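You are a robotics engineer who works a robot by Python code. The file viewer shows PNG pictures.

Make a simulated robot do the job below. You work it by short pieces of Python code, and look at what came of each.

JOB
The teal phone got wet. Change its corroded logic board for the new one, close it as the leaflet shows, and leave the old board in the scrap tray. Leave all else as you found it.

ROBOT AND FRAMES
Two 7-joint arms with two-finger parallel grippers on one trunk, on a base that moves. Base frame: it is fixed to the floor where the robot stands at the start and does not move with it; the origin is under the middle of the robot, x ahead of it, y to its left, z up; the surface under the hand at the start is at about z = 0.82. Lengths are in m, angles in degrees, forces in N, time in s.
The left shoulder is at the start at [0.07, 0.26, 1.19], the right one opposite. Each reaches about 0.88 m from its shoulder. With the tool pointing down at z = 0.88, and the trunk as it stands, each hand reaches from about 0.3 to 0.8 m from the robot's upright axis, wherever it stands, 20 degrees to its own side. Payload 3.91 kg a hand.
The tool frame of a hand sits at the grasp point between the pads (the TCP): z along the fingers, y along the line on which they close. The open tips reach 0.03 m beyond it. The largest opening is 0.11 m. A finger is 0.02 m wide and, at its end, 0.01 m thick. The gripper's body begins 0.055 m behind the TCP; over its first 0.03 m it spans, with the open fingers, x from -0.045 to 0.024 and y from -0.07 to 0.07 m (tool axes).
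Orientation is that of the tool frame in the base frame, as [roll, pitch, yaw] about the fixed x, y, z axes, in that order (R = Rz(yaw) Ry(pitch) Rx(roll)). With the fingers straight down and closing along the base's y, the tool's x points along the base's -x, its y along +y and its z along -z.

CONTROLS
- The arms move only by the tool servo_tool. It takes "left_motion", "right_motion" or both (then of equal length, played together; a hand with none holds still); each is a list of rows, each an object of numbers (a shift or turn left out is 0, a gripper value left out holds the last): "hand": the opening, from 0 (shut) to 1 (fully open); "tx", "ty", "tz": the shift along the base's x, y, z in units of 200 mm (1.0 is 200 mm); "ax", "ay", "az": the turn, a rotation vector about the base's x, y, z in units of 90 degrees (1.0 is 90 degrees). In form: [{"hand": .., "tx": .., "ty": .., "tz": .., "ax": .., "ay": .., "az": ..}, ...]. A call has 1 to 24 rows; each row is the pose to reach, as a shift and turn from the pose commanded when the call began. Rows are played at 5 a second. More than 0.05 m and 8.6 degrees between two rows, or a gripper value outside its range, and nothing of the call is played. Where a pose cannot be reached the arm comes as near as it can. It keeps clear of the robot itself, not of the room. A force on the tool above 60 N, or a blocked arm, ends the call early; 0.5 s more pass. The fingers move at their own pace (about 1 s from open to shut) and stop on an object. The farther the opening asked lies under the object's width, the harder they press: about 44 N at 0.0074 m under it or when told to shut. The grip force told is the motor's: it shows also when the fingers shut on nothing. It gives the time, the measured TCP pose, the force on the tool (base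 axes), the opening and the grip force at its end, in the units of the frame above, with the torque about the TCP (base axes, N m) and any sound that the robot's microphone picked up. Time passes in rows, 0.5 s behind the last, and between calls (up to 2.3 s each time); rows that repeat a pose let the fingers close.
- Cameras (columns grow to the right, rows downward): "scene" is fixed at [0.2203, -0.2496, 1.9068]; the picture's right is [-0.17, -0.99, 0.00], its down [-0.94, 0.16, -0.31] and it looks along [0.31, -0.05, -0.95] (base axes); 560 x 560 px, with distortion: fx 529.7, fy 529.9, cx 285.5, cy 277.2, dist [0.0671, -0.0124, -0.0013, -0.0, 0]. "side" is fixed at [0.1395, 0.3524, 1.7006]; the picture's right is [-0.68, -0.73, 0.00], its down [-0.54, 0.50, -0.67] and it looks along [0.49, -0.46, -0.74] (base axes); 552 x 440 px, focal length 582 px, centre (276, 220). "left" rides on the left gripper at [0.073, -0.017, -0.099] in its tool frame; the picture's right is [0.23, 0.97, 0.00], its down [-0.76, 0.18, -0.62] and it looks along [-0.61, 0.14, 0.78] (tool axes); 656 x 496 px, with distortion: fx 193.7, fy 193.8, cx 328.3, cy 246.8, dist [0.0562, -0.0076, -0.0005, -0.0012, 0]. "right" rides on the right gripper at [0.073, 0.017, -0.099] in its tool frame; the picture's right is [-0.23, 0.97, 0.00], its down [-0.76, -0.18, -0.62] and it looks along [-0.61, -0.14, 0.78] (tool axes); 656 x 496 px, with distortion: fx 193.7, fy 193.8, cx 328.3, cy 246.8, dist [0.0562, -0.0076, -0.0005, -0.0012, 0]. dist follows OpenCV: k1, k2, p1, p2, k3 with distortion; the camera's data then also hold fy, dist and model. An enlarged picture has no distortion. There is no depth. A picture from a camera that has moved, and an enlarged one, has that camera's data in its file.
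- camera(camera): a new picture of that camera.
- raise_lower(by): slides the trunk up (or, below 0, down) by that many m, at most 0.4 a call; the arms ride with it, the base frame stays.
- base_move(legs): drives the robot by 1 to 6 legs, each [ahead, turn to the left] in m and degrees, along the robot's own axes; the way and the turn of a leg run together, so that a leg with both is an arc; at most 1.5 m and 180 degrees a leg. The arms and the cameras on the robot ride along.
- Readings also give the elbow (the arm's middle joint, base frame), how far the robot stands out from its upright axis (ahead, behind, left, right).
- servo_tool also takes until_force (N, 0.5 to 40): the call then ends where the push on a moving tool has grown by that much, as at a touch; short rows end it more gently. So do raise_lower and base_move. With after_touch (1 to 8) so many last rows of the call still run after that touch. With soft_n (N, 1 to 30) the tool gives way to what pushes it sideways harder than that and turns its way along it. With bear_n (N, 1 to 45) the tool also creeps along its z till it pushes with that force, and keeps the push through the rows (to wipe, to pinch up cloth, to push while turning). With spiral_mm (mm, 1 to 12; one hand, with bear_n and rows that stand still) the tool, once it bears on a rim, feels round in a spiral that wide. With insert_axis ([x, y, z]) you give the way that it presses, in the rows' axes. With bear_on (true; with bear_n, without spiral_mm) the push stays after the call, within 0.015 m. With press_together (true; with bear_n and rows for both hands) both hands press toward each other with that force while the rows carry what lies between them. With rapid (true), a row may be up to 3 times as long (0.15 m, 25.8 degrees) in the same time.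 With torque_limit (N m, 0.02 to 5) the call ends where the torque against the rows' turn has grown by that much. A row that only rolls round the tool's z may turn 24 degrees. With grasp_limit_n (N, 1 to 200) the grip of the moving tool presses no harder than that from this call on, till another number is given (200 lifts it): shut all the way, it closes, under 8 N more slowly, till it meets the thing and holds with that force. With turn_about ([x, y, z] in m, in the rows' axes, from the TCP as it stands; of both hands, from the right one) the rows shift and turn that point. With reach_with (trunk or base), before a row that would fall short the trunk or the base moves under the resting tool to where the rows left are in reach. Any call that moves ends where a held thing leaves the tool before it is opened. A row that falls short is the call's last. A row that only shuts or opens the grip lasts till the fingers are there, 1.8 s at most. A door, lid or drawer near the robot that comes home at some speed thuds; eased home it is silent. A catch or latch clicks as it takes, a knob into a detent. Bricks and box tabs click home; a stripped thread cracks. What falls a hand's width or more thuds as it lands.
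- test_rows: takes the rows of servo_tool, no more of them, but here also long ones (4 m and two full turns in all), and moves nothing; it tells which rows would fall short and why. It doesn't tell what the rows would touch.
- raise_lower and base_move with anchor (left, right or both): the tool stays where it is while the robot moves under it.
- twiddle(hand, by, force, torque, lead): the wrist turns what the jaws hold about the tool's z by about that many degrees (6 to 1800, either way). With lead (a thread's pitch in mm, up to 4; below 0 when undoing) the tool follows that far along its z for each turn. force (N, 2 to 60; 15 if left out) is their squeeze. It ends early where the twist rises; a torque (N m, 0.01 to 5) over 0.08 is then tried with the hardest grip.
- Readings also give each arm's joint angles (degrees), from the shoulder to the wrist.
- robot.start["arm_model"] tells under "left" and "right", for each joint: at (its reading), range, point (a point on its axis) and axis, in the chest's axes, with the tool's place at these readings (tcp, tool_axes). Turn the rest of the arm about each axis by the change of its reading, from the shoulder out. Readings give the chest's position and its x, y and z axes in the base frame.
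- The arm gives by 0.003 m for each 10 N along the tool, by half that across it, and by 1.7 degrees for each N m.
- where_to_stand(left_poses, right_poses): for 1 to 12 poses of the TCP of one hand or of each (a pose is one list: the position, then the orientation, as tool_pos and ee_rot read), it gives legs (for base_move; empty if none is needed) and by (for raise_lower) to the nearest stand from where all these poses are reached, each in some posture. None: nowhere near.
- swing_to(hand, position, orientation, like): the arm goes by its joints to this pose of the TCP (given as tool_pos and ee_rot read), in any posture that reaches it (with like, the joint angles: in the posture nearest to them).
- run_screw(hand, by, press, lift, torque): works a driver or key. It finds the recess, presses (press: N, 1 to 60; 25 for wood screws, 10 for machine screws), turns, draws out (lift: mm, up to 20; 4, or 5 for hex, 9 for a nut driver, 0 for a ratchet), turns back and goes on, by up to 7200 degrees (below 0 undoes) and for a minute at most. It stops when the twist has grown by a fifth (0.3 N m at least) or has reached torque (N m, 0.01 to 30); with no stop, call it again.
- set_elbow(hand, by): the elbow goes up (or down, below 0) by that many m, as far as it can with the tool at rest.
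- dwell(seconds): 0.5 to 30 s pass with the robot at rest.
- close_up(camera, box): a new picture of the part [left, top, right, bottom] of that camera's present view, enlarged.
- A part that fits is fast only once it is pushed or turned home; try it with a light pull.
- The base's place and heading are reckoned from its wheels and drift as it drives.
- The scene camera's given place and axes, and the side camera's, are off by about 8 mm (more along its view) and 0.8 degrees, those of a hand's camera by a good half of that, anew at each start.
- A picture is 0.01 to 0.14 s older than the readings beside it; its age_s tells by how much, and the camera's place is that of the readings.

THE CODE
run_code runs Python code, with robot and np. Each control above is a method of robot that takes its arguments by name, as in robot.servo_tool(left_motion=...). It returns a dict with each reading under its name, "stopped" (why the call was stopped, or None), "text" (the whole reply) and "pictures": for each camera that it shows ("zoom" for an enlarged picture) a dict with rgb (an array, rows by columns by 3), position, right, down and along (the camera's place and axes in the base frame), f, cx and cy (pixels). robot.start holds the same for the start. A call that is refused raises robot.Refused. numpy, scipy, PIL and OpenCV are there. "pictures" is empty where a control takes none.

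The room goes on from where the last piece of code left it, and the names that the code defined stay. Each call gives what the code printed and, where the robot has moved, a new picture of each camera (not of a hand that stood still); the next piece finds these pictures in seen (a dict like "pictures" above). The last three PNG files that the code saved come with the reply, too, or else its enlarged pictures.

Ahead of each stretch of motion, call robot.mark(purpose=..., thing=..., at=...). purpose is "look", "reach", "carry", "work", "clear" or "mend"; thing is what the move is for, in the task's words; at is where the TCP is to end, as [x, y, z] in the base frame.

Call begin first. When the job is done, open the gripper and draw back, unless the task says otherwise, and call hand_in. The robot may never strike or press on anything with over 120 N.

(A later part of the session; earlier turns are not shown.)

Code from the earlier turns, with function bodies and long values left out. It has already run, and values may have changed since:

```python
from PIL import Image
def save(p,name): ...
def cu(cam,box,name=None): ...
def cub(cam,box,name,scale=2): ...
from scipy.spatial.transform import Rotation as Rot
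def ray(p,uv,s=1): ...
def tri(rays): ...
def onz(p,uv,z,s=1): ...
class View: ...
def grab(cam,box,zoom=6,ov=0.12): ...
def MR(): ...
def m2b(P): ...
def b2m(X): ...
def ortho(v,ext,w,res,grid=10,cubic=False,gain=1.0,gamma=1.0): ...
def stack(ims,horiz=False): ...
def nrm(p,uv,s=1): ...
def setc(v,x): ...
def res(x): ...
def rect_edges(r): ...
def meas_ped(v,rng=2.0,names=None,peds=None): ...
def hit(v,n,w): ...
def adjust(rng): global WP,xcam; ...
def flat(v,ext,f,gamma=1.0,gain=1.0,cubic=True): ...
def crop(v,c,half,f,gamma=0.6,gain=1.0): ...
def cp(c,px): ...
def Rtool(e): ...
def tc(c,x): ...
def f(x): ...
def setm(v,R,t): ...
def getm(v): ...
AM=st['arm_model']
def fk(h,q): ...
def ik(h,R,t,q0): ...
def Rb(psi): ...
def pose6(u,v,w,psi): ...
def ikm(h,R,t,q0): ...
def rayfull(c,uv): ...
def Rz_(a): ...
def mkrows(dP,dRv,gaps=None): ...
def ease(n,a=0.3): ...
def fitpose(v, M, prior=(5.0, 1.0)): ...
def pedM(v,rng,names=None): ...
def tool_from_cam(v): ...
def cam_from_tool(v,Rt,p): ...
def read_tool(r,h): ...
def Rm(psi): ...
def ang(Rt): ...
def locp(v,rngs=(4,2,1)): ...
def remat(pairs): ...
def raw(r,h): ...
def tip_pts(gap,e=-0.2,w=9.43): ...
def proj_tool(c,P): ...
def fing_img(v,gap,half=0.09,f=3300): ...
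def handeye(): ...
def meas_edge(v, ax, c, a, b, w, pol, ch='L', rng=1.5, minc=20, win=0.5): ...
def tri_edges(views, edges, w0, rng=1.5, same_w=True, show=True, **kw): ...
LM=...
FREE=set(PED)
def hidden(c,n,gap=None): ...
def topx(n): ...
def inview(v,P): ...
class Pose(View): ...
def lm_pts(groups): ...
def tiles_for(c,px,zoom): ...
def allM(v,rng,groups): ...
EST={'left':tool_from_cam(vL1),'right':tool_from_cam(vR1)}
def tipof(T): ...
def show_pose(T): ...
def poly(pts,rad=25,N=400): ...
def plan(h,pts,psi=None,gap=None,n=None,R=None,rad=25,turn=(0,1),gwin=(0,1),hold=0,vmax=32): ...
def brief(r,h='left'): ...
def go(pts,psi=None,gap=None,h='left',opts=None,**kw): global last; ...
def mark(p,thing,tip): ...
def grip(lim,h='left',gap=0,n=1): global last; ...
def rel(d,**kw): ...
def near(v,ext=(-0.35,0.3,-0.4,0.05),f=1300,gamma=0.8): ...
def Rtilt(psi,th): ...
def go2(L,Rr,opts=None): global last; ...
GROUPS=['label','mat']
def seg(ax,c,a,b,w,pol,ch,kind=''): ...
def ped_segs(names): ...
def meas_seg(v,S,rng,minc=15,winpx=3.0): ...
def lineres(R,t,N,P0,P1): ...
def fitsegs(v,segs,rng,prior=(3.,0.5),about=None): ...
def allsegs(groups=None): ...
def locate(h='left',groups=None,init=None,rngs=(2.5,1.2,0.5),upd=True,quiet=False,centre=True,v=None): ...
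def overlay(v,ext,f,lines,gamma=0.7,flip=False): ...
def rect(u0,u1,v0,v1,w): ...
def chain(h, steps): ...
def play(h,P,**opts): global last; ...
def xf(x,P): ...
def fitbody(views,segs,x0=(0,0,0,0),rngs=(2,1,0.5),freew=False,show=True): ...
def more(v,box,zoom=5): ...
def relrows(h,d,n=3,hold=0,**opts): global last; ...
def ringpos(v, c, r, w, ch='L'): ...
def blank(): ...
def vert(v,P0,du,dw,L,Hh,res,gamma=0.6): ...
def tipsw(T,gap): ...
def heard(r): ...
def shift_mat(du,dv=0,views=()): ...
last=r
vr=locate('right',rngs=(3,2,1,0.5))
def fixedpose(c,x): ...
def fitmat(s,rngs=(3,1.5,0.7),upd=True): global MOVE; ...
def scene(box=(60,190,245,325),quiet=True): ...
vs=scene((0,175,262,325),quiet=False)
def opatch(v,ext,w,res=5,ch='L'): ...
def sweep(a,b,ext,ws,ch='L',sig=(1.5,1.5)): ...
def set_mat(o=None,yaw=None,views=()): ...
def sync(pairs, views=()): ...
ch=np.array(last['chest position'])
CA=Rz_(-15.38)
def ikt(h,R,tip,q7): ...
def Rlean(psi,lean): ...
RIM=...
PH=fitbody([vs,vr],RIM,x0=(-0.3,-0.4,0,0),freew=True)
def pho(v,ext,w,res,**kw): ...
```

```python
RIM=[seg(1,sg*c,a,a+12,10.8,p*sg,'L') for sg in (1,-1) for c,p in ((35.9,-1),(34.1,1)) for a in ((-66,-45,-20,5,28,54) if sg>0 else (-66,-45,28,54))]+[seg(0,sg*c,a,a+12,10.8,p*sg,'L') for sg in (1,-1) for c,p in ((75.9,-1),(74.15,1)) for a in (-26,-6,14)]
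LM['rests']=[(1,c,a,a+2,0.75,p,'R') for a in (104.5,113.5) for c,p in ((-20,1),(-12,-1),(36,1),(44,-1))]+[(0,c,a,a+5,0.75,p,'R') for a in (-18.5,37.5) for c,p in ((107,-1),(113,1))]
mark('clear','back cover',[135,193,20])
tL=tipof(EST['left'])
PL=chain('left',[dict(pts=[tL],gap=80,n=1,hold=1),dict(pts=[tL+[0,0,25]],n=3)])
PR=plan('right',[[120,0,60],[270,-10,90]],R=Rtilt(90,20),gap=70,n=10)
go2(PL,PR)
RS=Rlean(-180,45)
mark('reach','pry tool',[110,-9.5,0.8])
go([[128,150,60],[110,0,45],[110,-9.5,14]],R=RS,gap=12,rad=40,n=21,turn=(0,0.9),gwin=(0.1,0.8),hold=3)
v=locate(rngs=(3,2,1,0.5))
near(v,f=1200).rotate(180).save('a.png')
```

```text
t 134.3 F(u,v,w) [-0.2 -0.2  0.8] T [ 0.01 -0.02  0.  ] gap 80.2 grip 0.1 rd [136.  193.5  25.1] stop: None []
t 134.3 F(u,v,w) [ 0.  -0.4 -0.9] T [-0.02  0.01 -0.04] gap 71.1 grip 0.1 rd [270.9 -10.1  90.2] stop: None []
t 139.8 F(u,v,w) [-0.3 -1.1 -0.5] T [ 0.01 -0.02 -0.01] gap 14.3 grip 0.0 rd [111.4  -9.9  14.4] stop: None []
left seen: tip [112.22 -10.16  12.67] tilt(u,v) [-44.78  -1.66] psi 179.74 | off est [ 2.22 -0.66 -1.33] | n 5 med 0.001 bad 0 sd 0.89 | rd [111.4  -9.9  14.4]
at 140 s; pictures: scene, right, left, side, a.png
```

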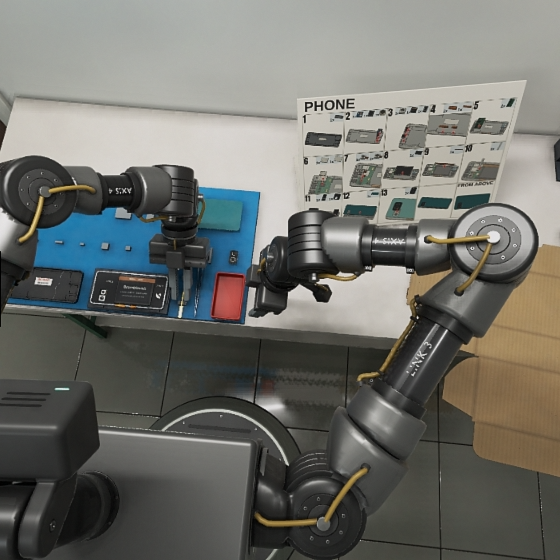

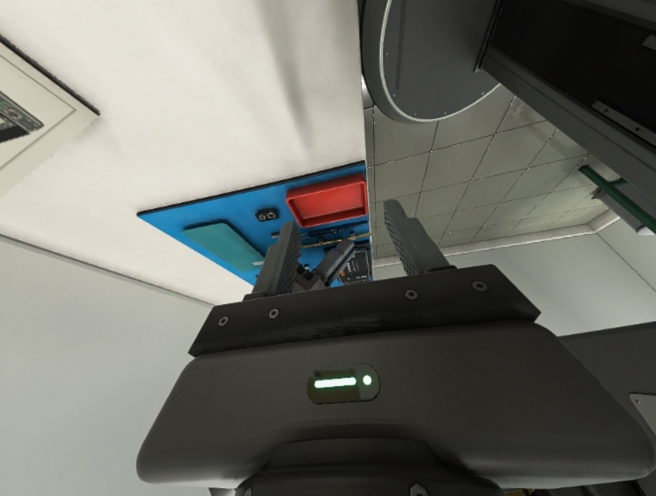

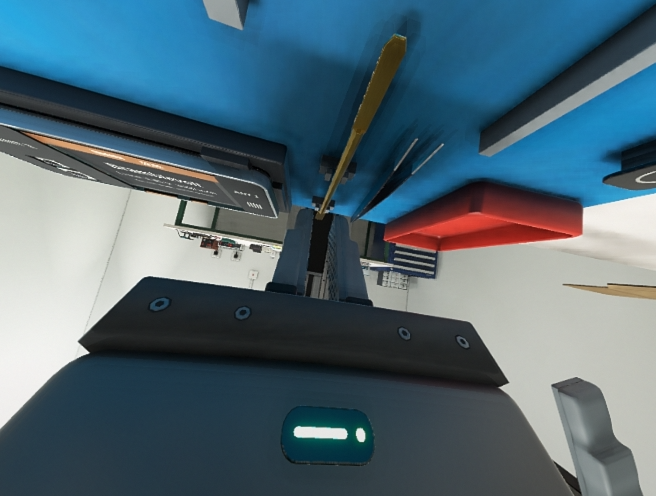

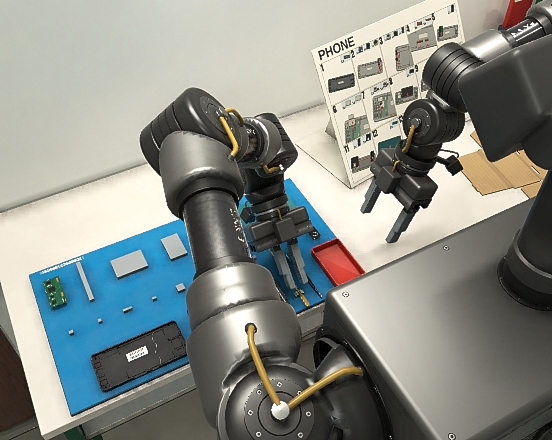

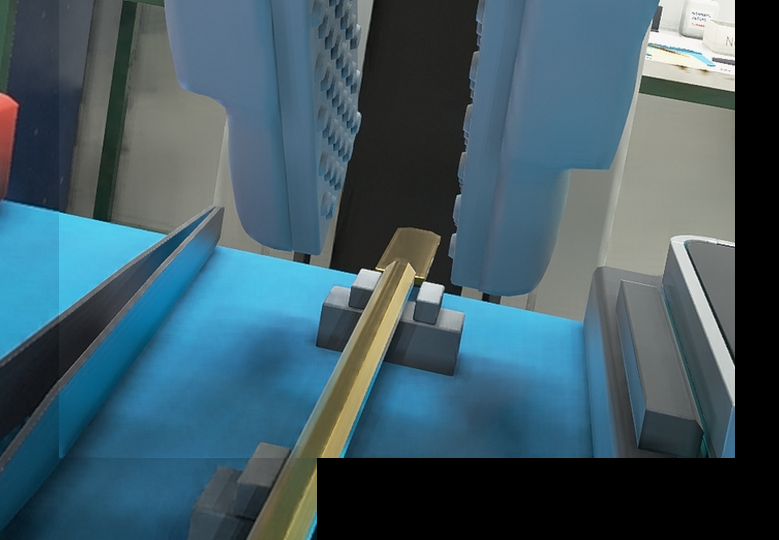

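```python
def phsegs(S,x=None): x=PH if x is None else x; x=np.r_[x[:3],0]; return [(xf(x,s[0]),xf(x,s[1]),s[2],s[3],'ph') for s in S]
EXTRA=[]
def allsegs(groups=None):
    G=GROUPS if groups is None else groups
    return ped_segs(FREE)+[seg(*e,kind=g) for g in G if g in LM for e in LM[g]]+(phsegs(RIM) if 'rim' in G else [])
PH=np.array([-0.3,-0.38,0,0])
T0=(RS,np.array([110.5,-9.6,14.1])-30*RS[:,2])
v=locate(groups=['mat','rests','rim'],init=T0,rngs=(2,1.2,0.6))
overlay(v,(-0.35,0.3,-0.6,-0.05),1300,[rect(104,107,-20,-12,0.75),rect(113,116,-20,-12,0.75),rect(104,107,36,44,0.75),rect(113,116,36,44,0.75),rect(-76.3,75.7,-36.4,35.6,10.87)],flip=True).save('a.png')
```

```text
left seen: tip [110.69  -9.46  13.49] tilt(u,v) [-44.77   0.2 ] psi 179.89 | off est [ 0.19  0.14 -0.61] | n 28 med 0.040 bad 1 sd 0.06 | rd [111.4  -9.9  14.4]
at 140 s; pictures: a.png
```

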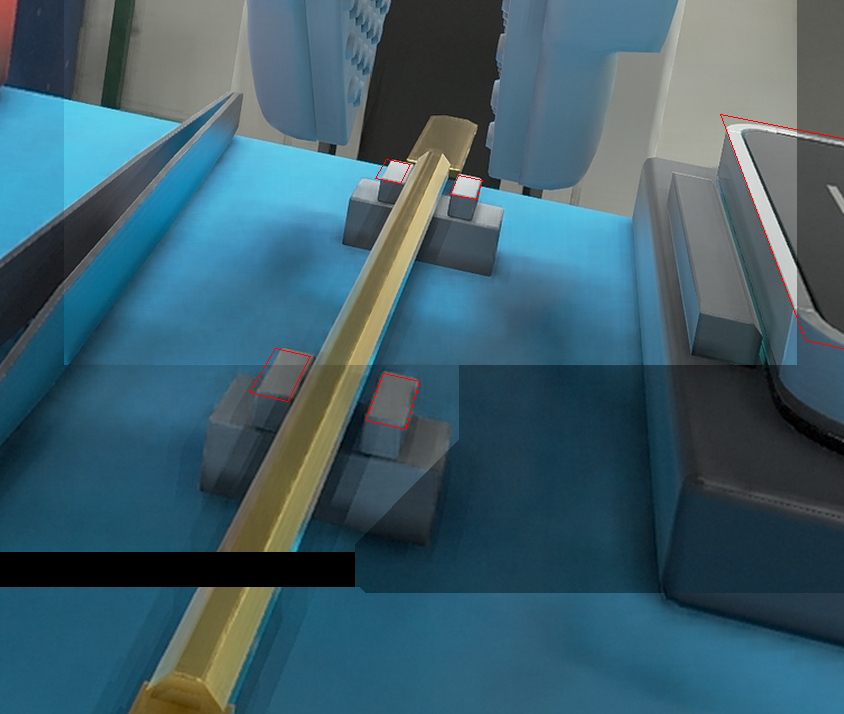

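```python
G2=['mat','rests','rim']
go([[110.1,-9.5,1.0]],R=RS,n=4,hold=2)
grip(200)
v=locate(groups=G2); SPT=v.T
more(v,[300,0,480,200],3)
overlay(v,(-0.3,0.9,-1.25,0.0),650,[],flip=True).save('a.png')
```

```text
t 141.1 F(u,v,w) [ 0.6 -0.  -0.7] T [-0.04 -0.   -0.01] gap 12.2 grip 0.0 rd [109.7  -8.7   1.6] stop: None []
t 141.7 F(u,v,w) [0.8 0.4 0.2] T [ 0.02 -0.   -0.02] gap 2.9 grip 43.9 rd [109.9 -10.3   1.5] stop: None []
left seen: tip [109.29 -10.6    0.98] tilt(u,v) [-45.43  -0.56] psi 179.81 | off est [-0.81 -1.1  -0.02] | n 25 med 0.045 bad 2 sd 0.07 | rd [109.9 -10.3   1.5]
at 142 s; pictures: scene, left, side, a.png
```

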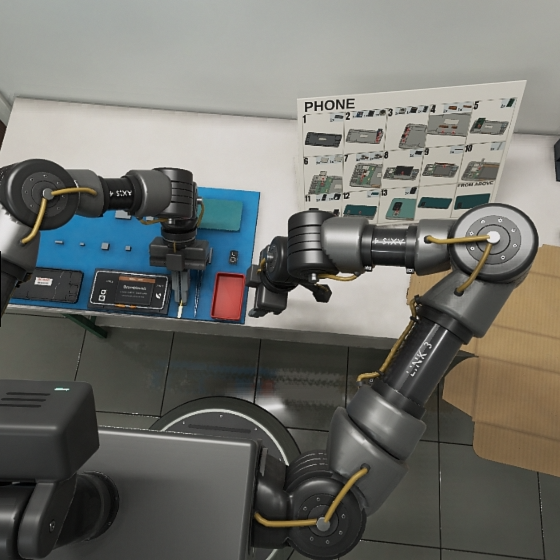

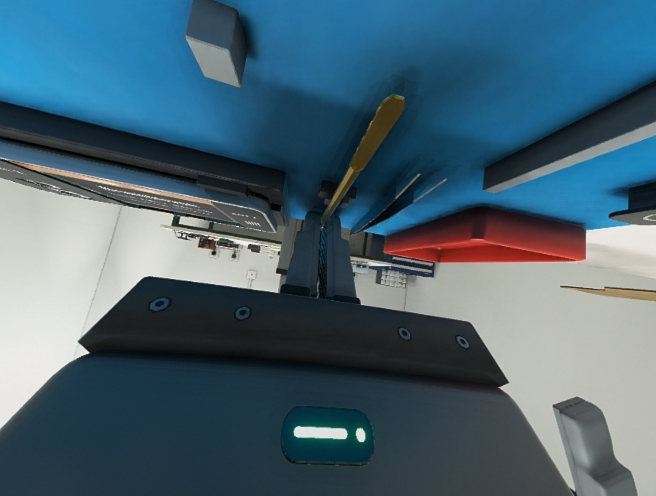

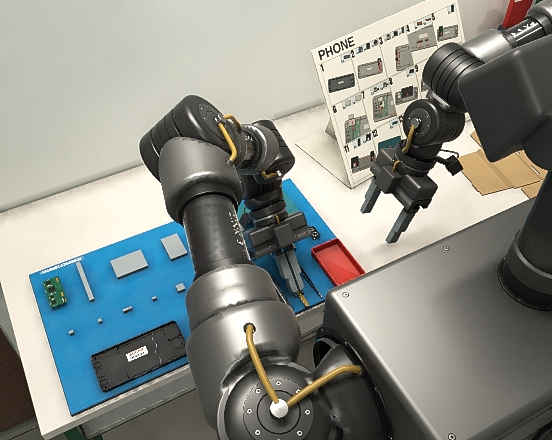

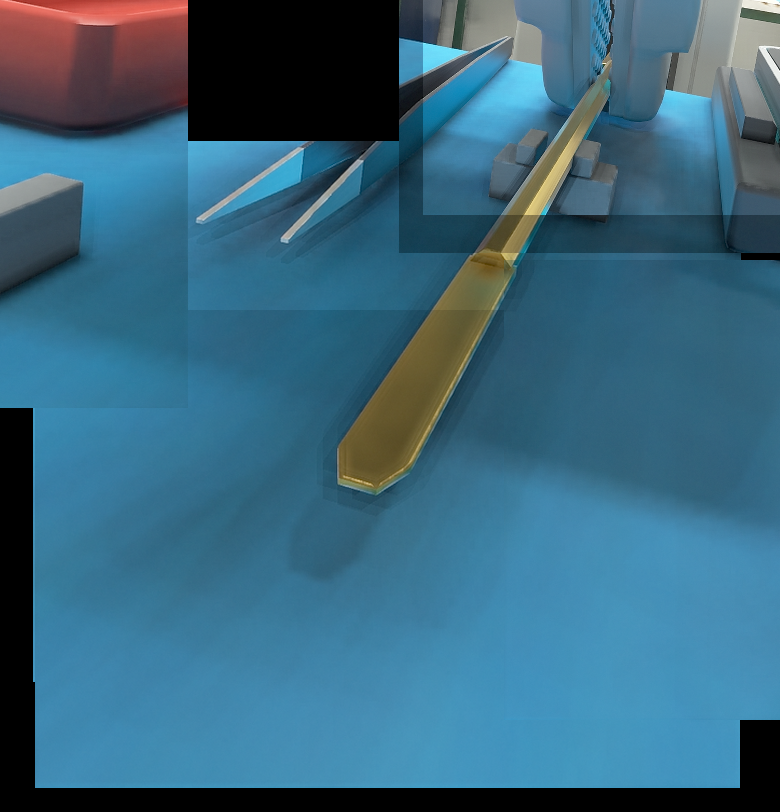

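```python
Rt,pt=SPT
B=Rt.T@(np.array([109.5,-49,0.2])-pt); B[1]=0; AX=Rt.T@np.array([0,-1.,0]); AX[1]=0; AX/=np.linalg.norm(AX); SP={'left':dict(B=B,AX=AX)}
print(B,AX,np.degrees(np.arccos(AX[2])))
def sp_pose(h,psi,pitch,blade):
    a=np.degrees(np.arccos(SP[h]['AX'][2])); R=Rlean(psi,90-a-pitch); p=np.array(blade,float)-R@SP[h]['B']; return R,p+30*R[:,2]
def blade(h,T=None): T=T or EST[h]; return T[1]+T[0]@SP[h]['B']
Rq,tq=sp_pose('left',-90,11,[43,-3,13]); print(tq)
mark('carry','pry tool',tq)
t0=tipof(EST['left'])
PL=chain('left',[dict(pts=[t0+[0,0,35],tq+[0,0,25],tq],R=Rq,rad=20,n=21,turn=(0.12,0.9),hold=3)])
play('left',PL)
mark('reach','lower inner cover',[60.5,-0.4,11.2])
go([[200,-5,70],[60.5,-0.4,40],[60.5,-0.4,16]],h='right',psi=90,gap=69.5,rad=30,n=14,hold=3)
v=locate(groups=['label','mat','rim'],rngs=(3,2,1,0.5)); vr=locate('right',groups=G2,rngs=(3,2,1,0.5)); print('blade',blade('left'))
more(vr,[270,180,420,290],5)
b=blade('left'); overlay(vr,(-0.35,0.45,-0.35,0.2),1400,[[b+[0,-2,0],b+[0,2,0]]],flip=True).save('a.png')
```

```text
[-26.392    0.      57.8999] [-0.7018  0.      0.7124] 44.57183521307056
[ 5.457  -3.     21.0915]
t 146.6 F(u,v,w) [-0.8  0.2 -0.5] T [ 0.01 -0.05 -0.01] gap 2.9 grip 43.5 rd [ 6.8 -3.6 22.7] stop: None []
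t 150.1 F(u,v,w) [ 0.2 -0.  -0.1] T [-0.01 -0.    0.01] gap 70.3 grip 0.0 rd [61.1 -1.8 14.6] stop: None []
left seen: tip [ 5.45 -3.66 21.06] tilt(u,v) [ -0.39 -34.25] psi -89.72 | off est [-0.01 -0.66 -0.03] | n 52 med 0.027 bad 0 sd 0.03 | rd [ 5.9 -5.2 22.4]
right seen: tip [60.65 -1.57 14.91] tilt(u,v) [ 0.03 -0.19] psi 90.01 | off est [ 0.15 -1.17 -1.09] | n 49 med 0.037 bad 2 sd 0.06 | rd [61.1 -1.8 14.6]
blade [42.9659 -3.7565 12.8573]
at 150 s; pictures: scene, right, left, side, a.png
```

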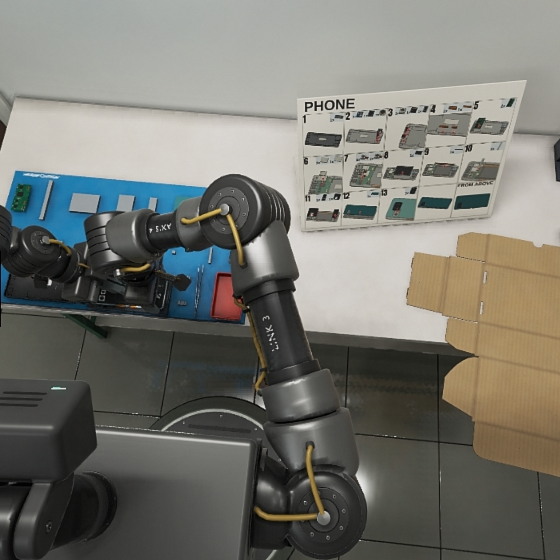

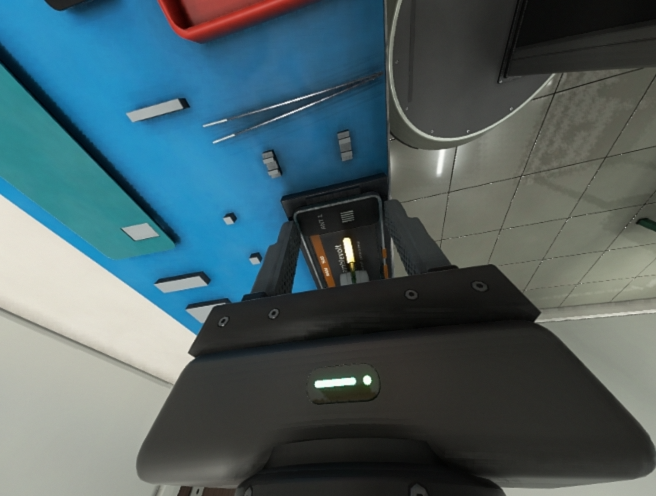

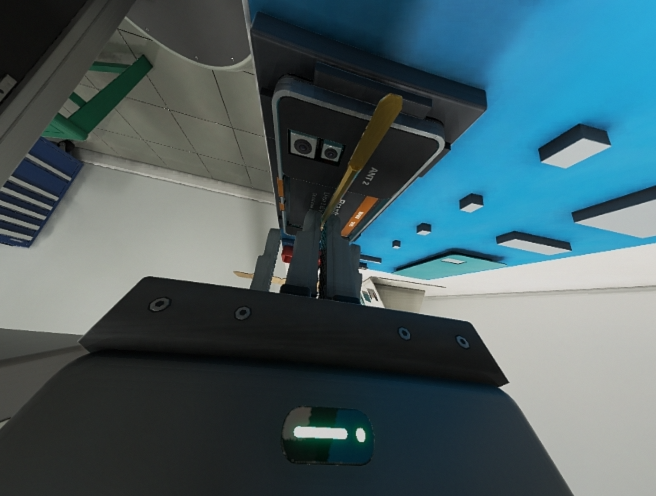

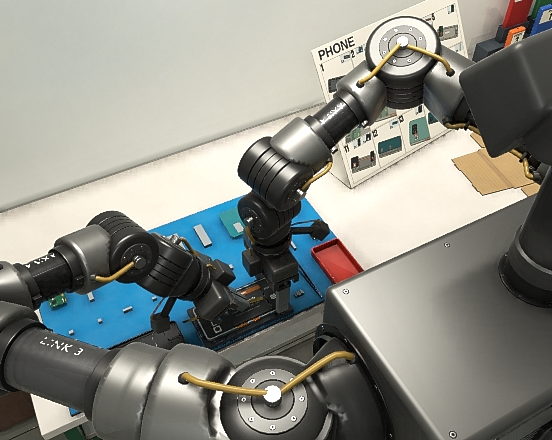

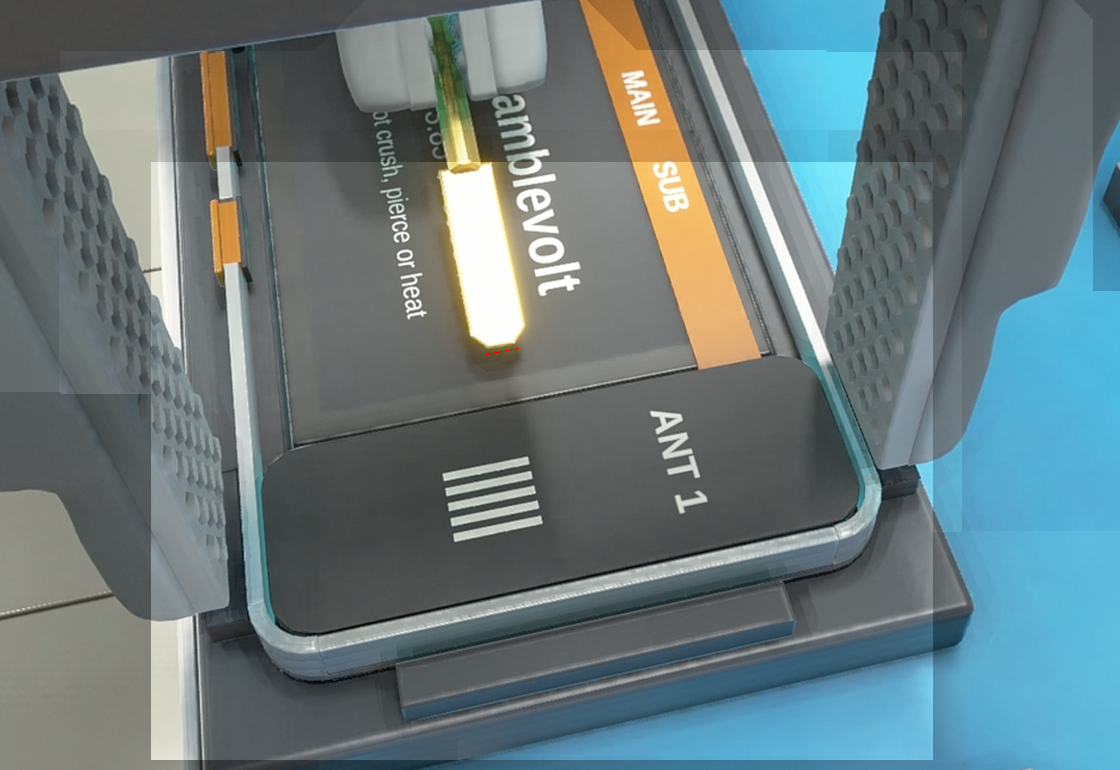

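```python
import inspect
vr=locate('right',G2,upd=False)
v=locate('left',G2,upd=False)
print(show_pose(EST['right']),show_pose(EST['left']),blade('left'))
near(vr,(-0.7,0.7,-0.7,0.3),700).save('a.png')
p=robot.camera(camera='side')['pictures']['side']; Image.fromarray(np.asarray(p['rgb']).astype(np.uint8)).resize((1104,880)).save('b.png')
ortho(vr,(20,85,-45,45),10.7,10,cubic=True,gamma=0.7).save('c.png')
```

```text
right seen: tip [60.66 -1.57 14.91] tilt(u,v) [ 0.03 -0.19] psi 90.01 | off est [ 0.01 -0.    0.01] | n 49 med 0.037 bad 2 sd 0.06 | rd [61.1 -1.8 14.6]
left seen: tip [ 5.46 -3.66 21.07] tilt(u,v) [ -0.39 -34.26] psi -89.71 | off est [0.02 0.   0.01] | n 53 med 0.025 bad 0 sd 0.03 | rd [ 5.9 -5.2 22.4]
tip [60.65 -1.57 14.91] tilt(u,v) [ 0.03 -0.19] psi 90.01 tip [ 5.45 -3.66 21.06] tilt(u,v) [ -0.39 -34.25] psi -89.72 [42.9659 -3.7565 12.8573]
at 150 s; pictures: a.png, b.png, c.png
```

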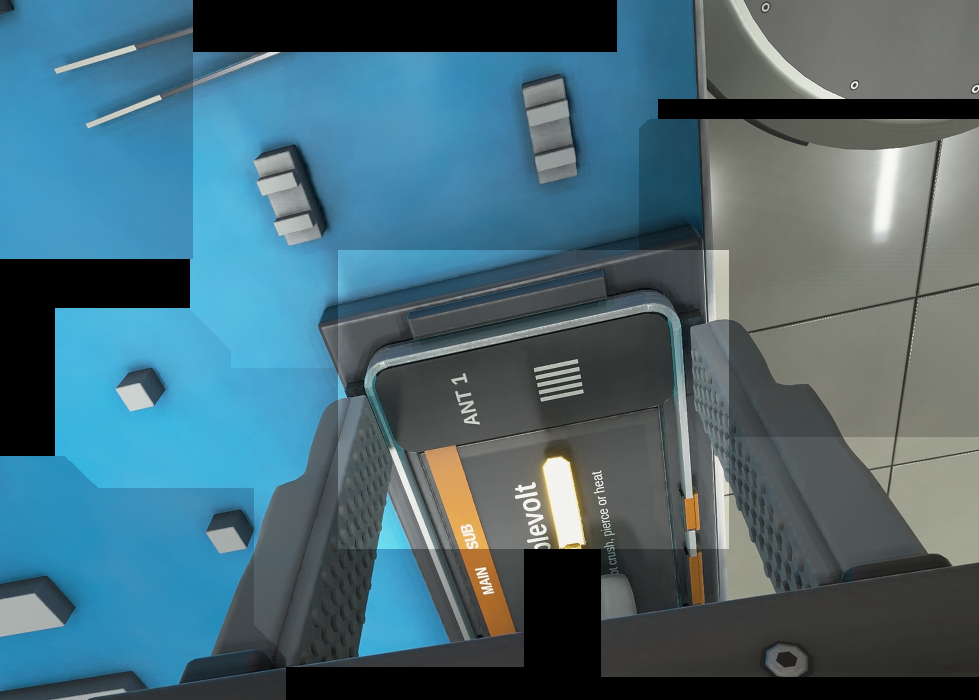

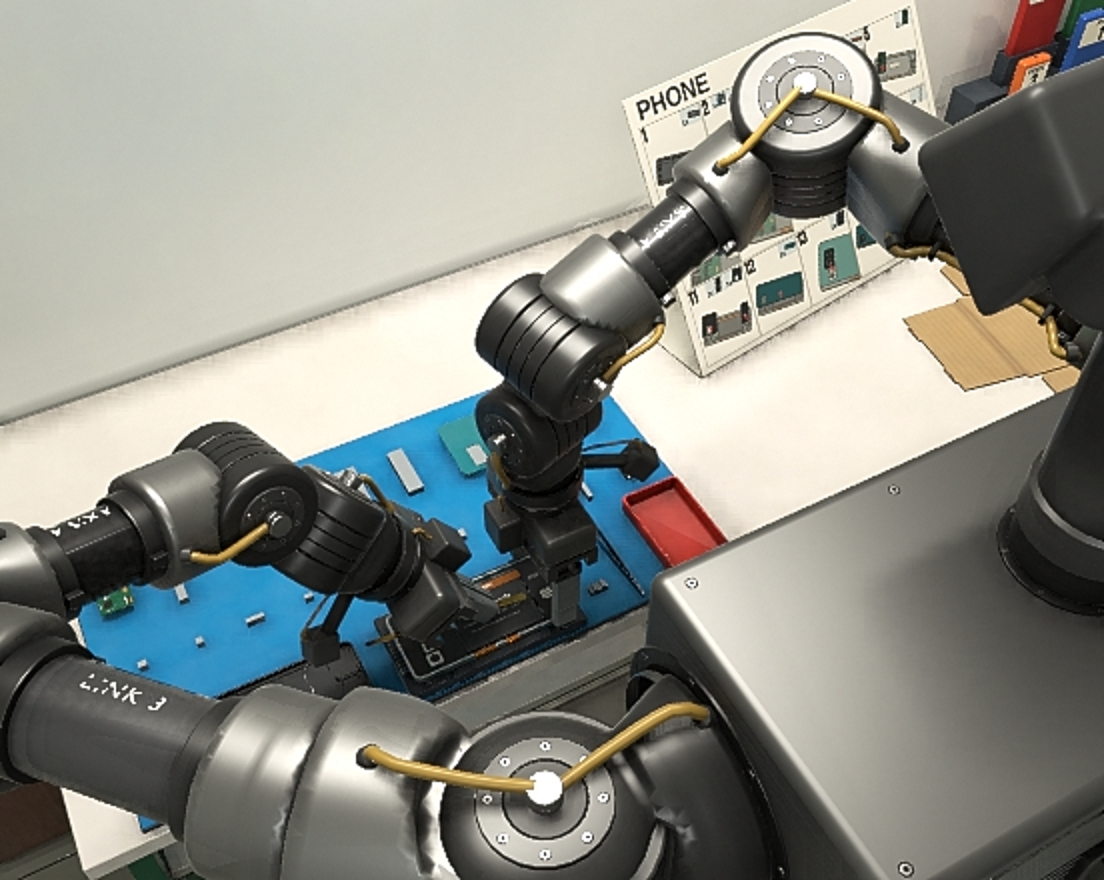

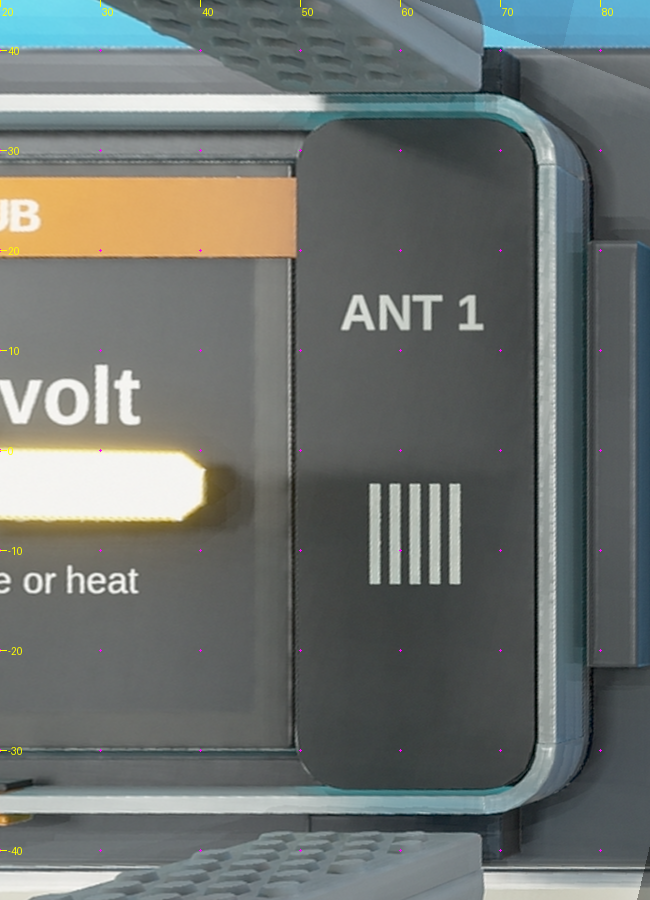

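```python
mark('reach','lower inner cover, with the pry tool',tipof(EST['left'])+[3.5,0,-2.6])
PL=plan('left',[tipof(EST['left'])+[3.5,0,-2.6]],n=3,hold=1)
PR=plan('right',[[60.65,-0.7,12.2]],gap=69.5,n=3,hold=1)
r=go2(PL,PR)
vr=locate('right',G2); v=locate('left',G2); print(blade('left'))
ortho(vr,(30,70,-20,12),9.5,24,cubic=True,gamma=0.8,grid=2).save('a.png')
```

```text
t 151.1 F(u,v,w) [0.5 0.5 1.2] T [-0.03  0.01  0.  ] gap 2.9 grip 43.9 rd [ 9.6 -2.  18.8] stop: None []
t 151.1 F(u,v,w) [-0.1  0.3  0.1] T [ 0.02 -0.04 -0.02] gap 70.3 grip 0.1 rd [61.2 -0.3 13.4] stop: None []
right seen: tip [60.33 -0.15 13.34] tilt(u,v) [ 0.04 -0.2 ] psi 90.02 | off est [-0.32  0.55  1.14] | n 47 med 0.043 bad 2 sd 0.06 | rd [61.2 -0.3 13.4]
left seen: tip [ 9.46 -2.79 18.16] tilt(u,v) [ -0.37 -34.25] psi -89.71 | off est [ 0.51  0.87 -0.3 ] | n 51 med 0.030 bad 0 sd 0.03 | rd [ 9.6 -2.  18.8]
[46.9802 -2.8747  9.9562]
at 151 s; pictures: scene, left, side, a.png
```

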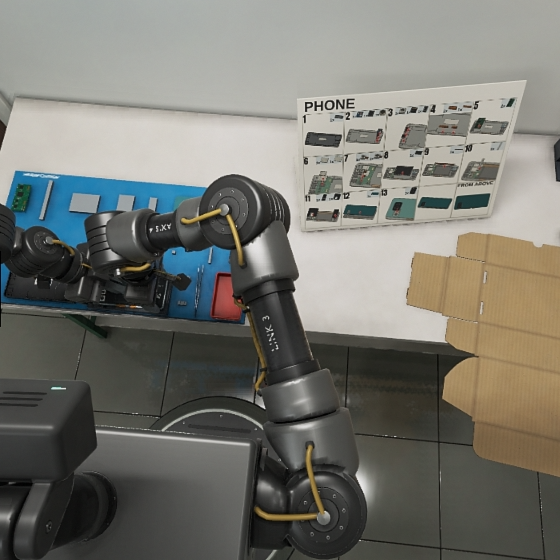

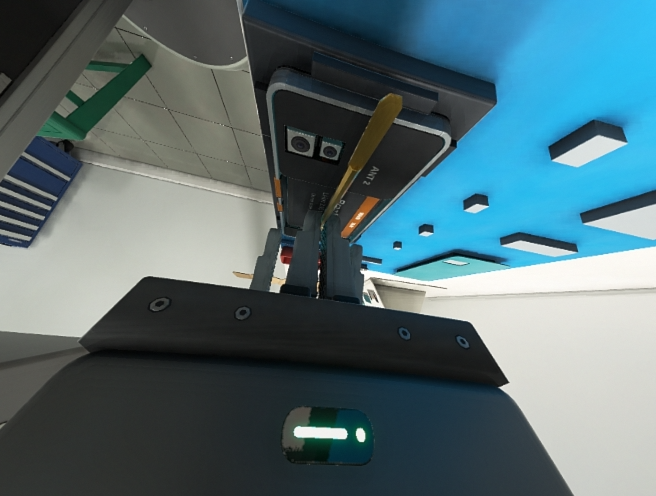

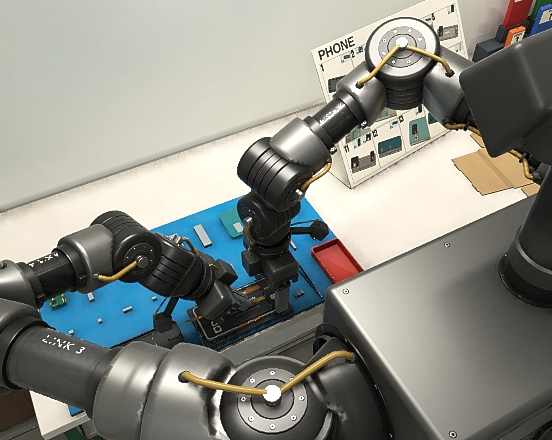

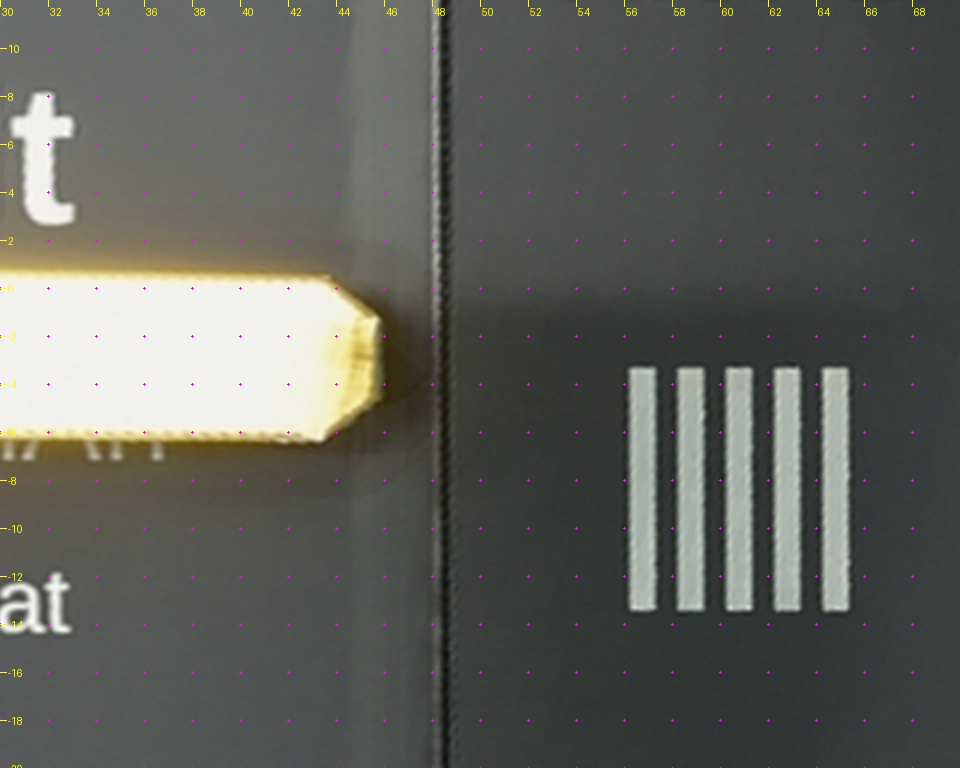

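```python
t=tipof(EST['left'])
mark('work','lower inner cover, with the pry tool',t+[6.5,0,-0.8])
PL=chain('left',[dict(pts=[t+[0.6,0,-0.8]],n=2),dict(pts=[t+[6.5,0,-0.8]],n=4,hold=2)])
PR=plan('right',[tipof(EST['right'])+[0,-0.15,-1.0]],gap=68.3,n=2)
r=go2(PL,PR,opts=dict(until_force=4))
vr=locate('right',G2); v=locate('left',G2); print(blade('left'))
ortho(vr,(30,70,-20,12),9.5,24,cubic=True,gamma=0.8,grid=2).save('a.png')
```

```text
t 153.1 F(u,v,w) [-1.4 -0.9 -0.4] T [0.01 0.08 0.  ] gap 2.9 grip 43.4 rd [13.7 -1.5 18.6] stop: stopped in row 7 (left hand): the force on the tool changed by as much as was asked; the commanded pose now lies on the row's line, as far along as the tool got ["stopped in row 7 (left hand): the force on the tool changed by as much as was asked; the commanded pose now lies on the row's line, as far along as the tool got"]
t 153.1 F(u,v,w) [ 0.8  0.  -0.3] T [ 0.01  0.02 -0.01] gap 67.5 grip 0.0 rd [62.5 -0.3 12.4] stop: stopped in row 7 (left hand): the force on the tool changed by as much as was asked; the commanded pose now lies on the row's line, as far along as the tool got ["stopped in row 7 (left hand): the force on the tool changed by as much as was asked; the commanded pose now lies on the row's line, as far along as the tool got"]
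right seen: tip [60.47 -0.46 12.48] tilt(u,v) [ 0.01 -0.23] psi 90.06 | off est [-2.01 -0.18  0.05] | n 41 med 0.038 bad 2 sd 0.08 | rd [62.5 -0.3 12.4]
left seen: tip [12.48 -3.1  17.89] tilt(u,v) [ -0.53 -33.91] psi -89.84 | off est [-1.27 -1.61 -0.74] | n 51 med 0.044 bad 2 sd 0.04 | rd [13.7 -1.5 18.6]
[49.944  -3.31    9.4641]
at 153 s; pictures: scene, right, left, side, a.png
```

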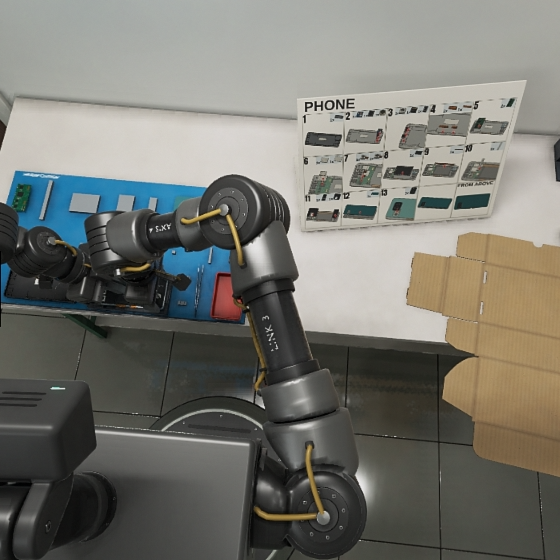

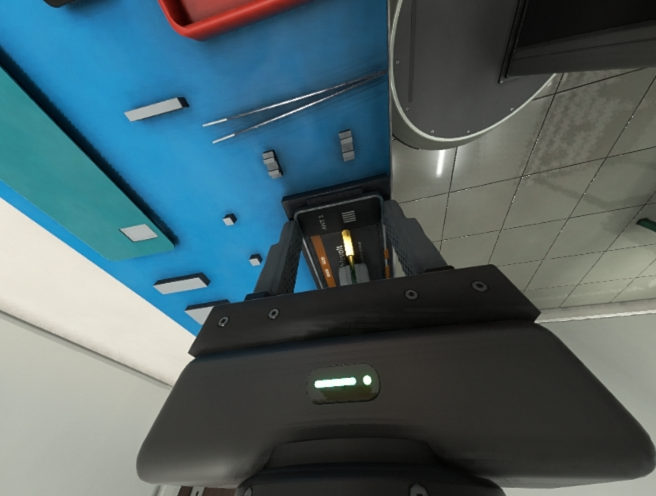

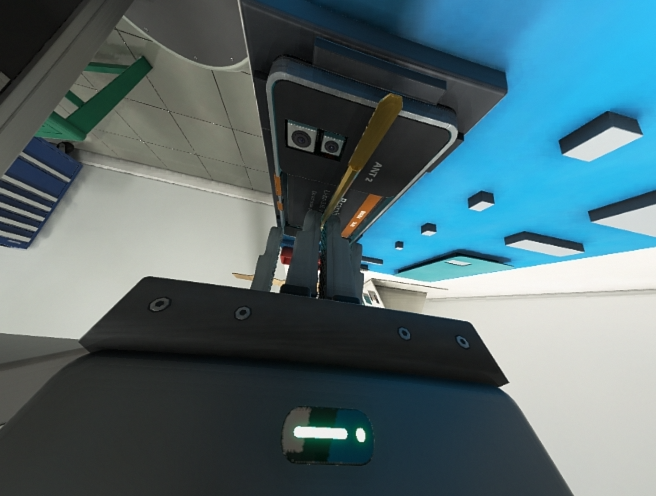

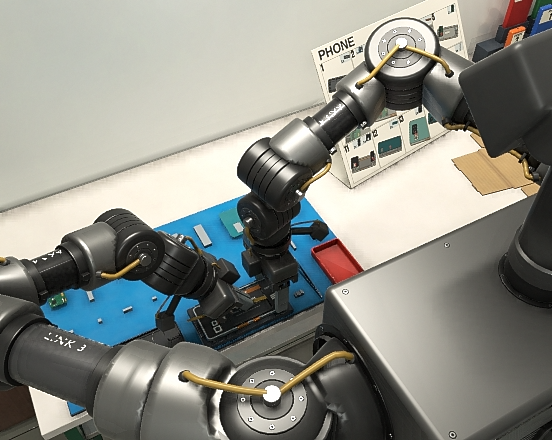

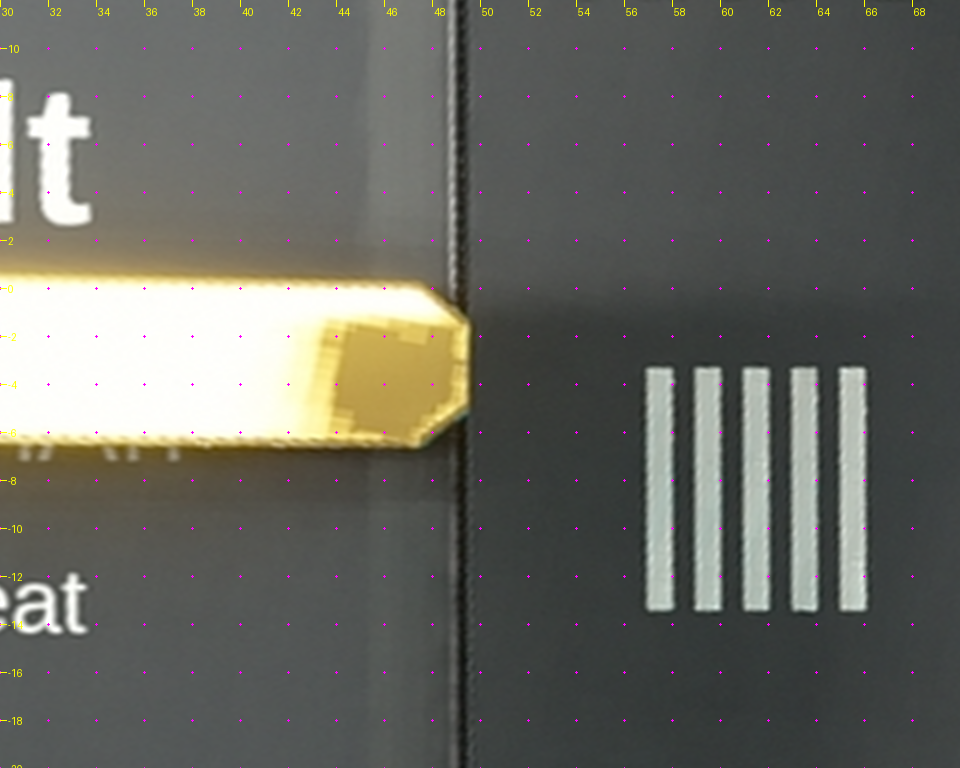

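```python
x=fitbody([vr],RIM,PH); PH[:]=x
t=tipof(EST['left'])
r=go([t+[-1.0,0,-1.3]],n=2,hold=2)
vr=locate('right',G2); v=locate('left',G2); print(blade('left'))
ortho(vr,(30,70,-20,12),9.5,24,cubic=True,gamma=0.8,grid=2).save('a.png')
```

```text
body [ 0.42 -0.36 -0.02  0.  ] sd [0.03 0.06 0.09 0.  ] n 11 res []
t 154.0 F(u,v,w) [-0.6 -0.4  0.7] T [0.01 0.   0.  ] gap 2.9 grip 44.2 rd [13.7 -3.8 16.8] stop: None []
right seen: tip [60.98 -0.33 12.42] tilt(u,v) [-0.01 -0.2 ] psi 90.03 | off est [ 0.51  0.13 -0.06] | n 48 med 0.030 bad 2 sd 0.07 | rd [62.9 -0.2 12.4]
left seen: tip [13.24 -3.6  16.89] tilt(u,v) [ -0.46 -34.  ] psi -89.69 | off est [ 1.76 -0.49  0.3 ] | n 51 med 0.034 bad 0 sd 0.04 | rd [13.7 -3.8 16.8]
[50.718  -3.7157  8.5222]
at 154 s; pictures: scene, side, a.png
```

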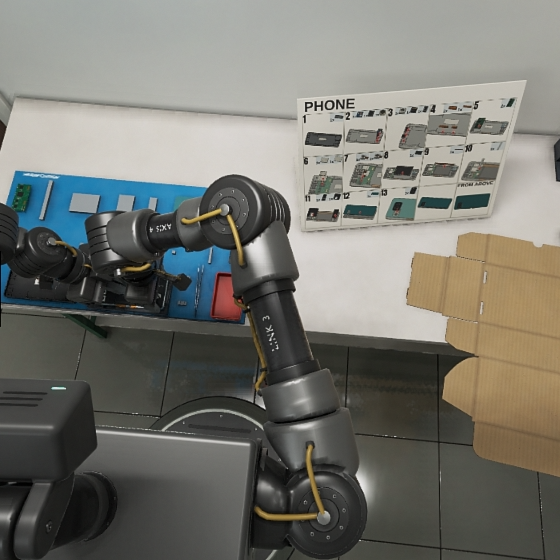

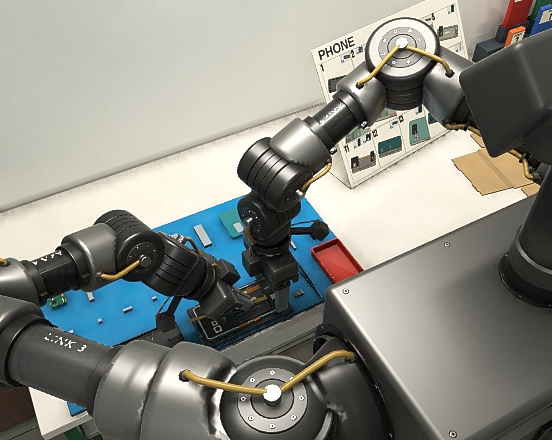

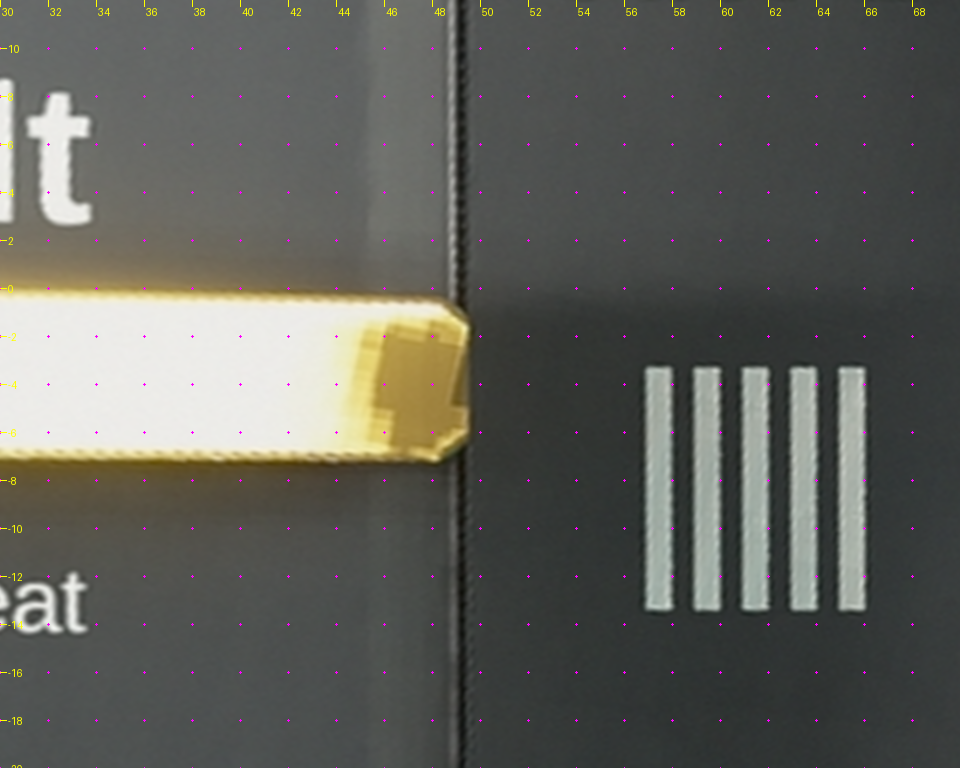

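```python
t=tipof(EST['left'])
r=go([t+[4.5,0,-0.3]],n=3,hold=2,opts=dict(until_force=5))
vr=locate('right',G2); v=locate('left',G2); print(blade('left'))
ortho(vr,(30,70,-20,12),9.5,24,cubic=True,gamma=0.8,grid=2).save('a.png')
```

```text
t 155.2 F(u,v,w) [-0.2  0.5 -0.9] T [-0.03  0.01 -0.03] gap 2.9 grip 44.5 rd [17.3 -3.6 16.2] stop: None []
right seen: tip [60.78 -0.42 12.47] tilt(u,v) [ 0.   -0.21] psi 90.05 | off est [-0.2  -0.09  0.05] | n 48 med 0.028 bad 2 sd 0.07 | rd [62.7 -0.3 12.4]
left seen: tip [16.63 -3.19 16.32] tilt(u,v) [ -0.45 -33.95] psi -89.66 | off est [-1.11  0.41 -0.27] | n 50 med 0.031 bad 0 sd 0.03 | rd [17.3 -3.6 16.2]
[54.0997 -3.2897  7.9165]
at 155 s; pictures: scene, left, side, a.png
```

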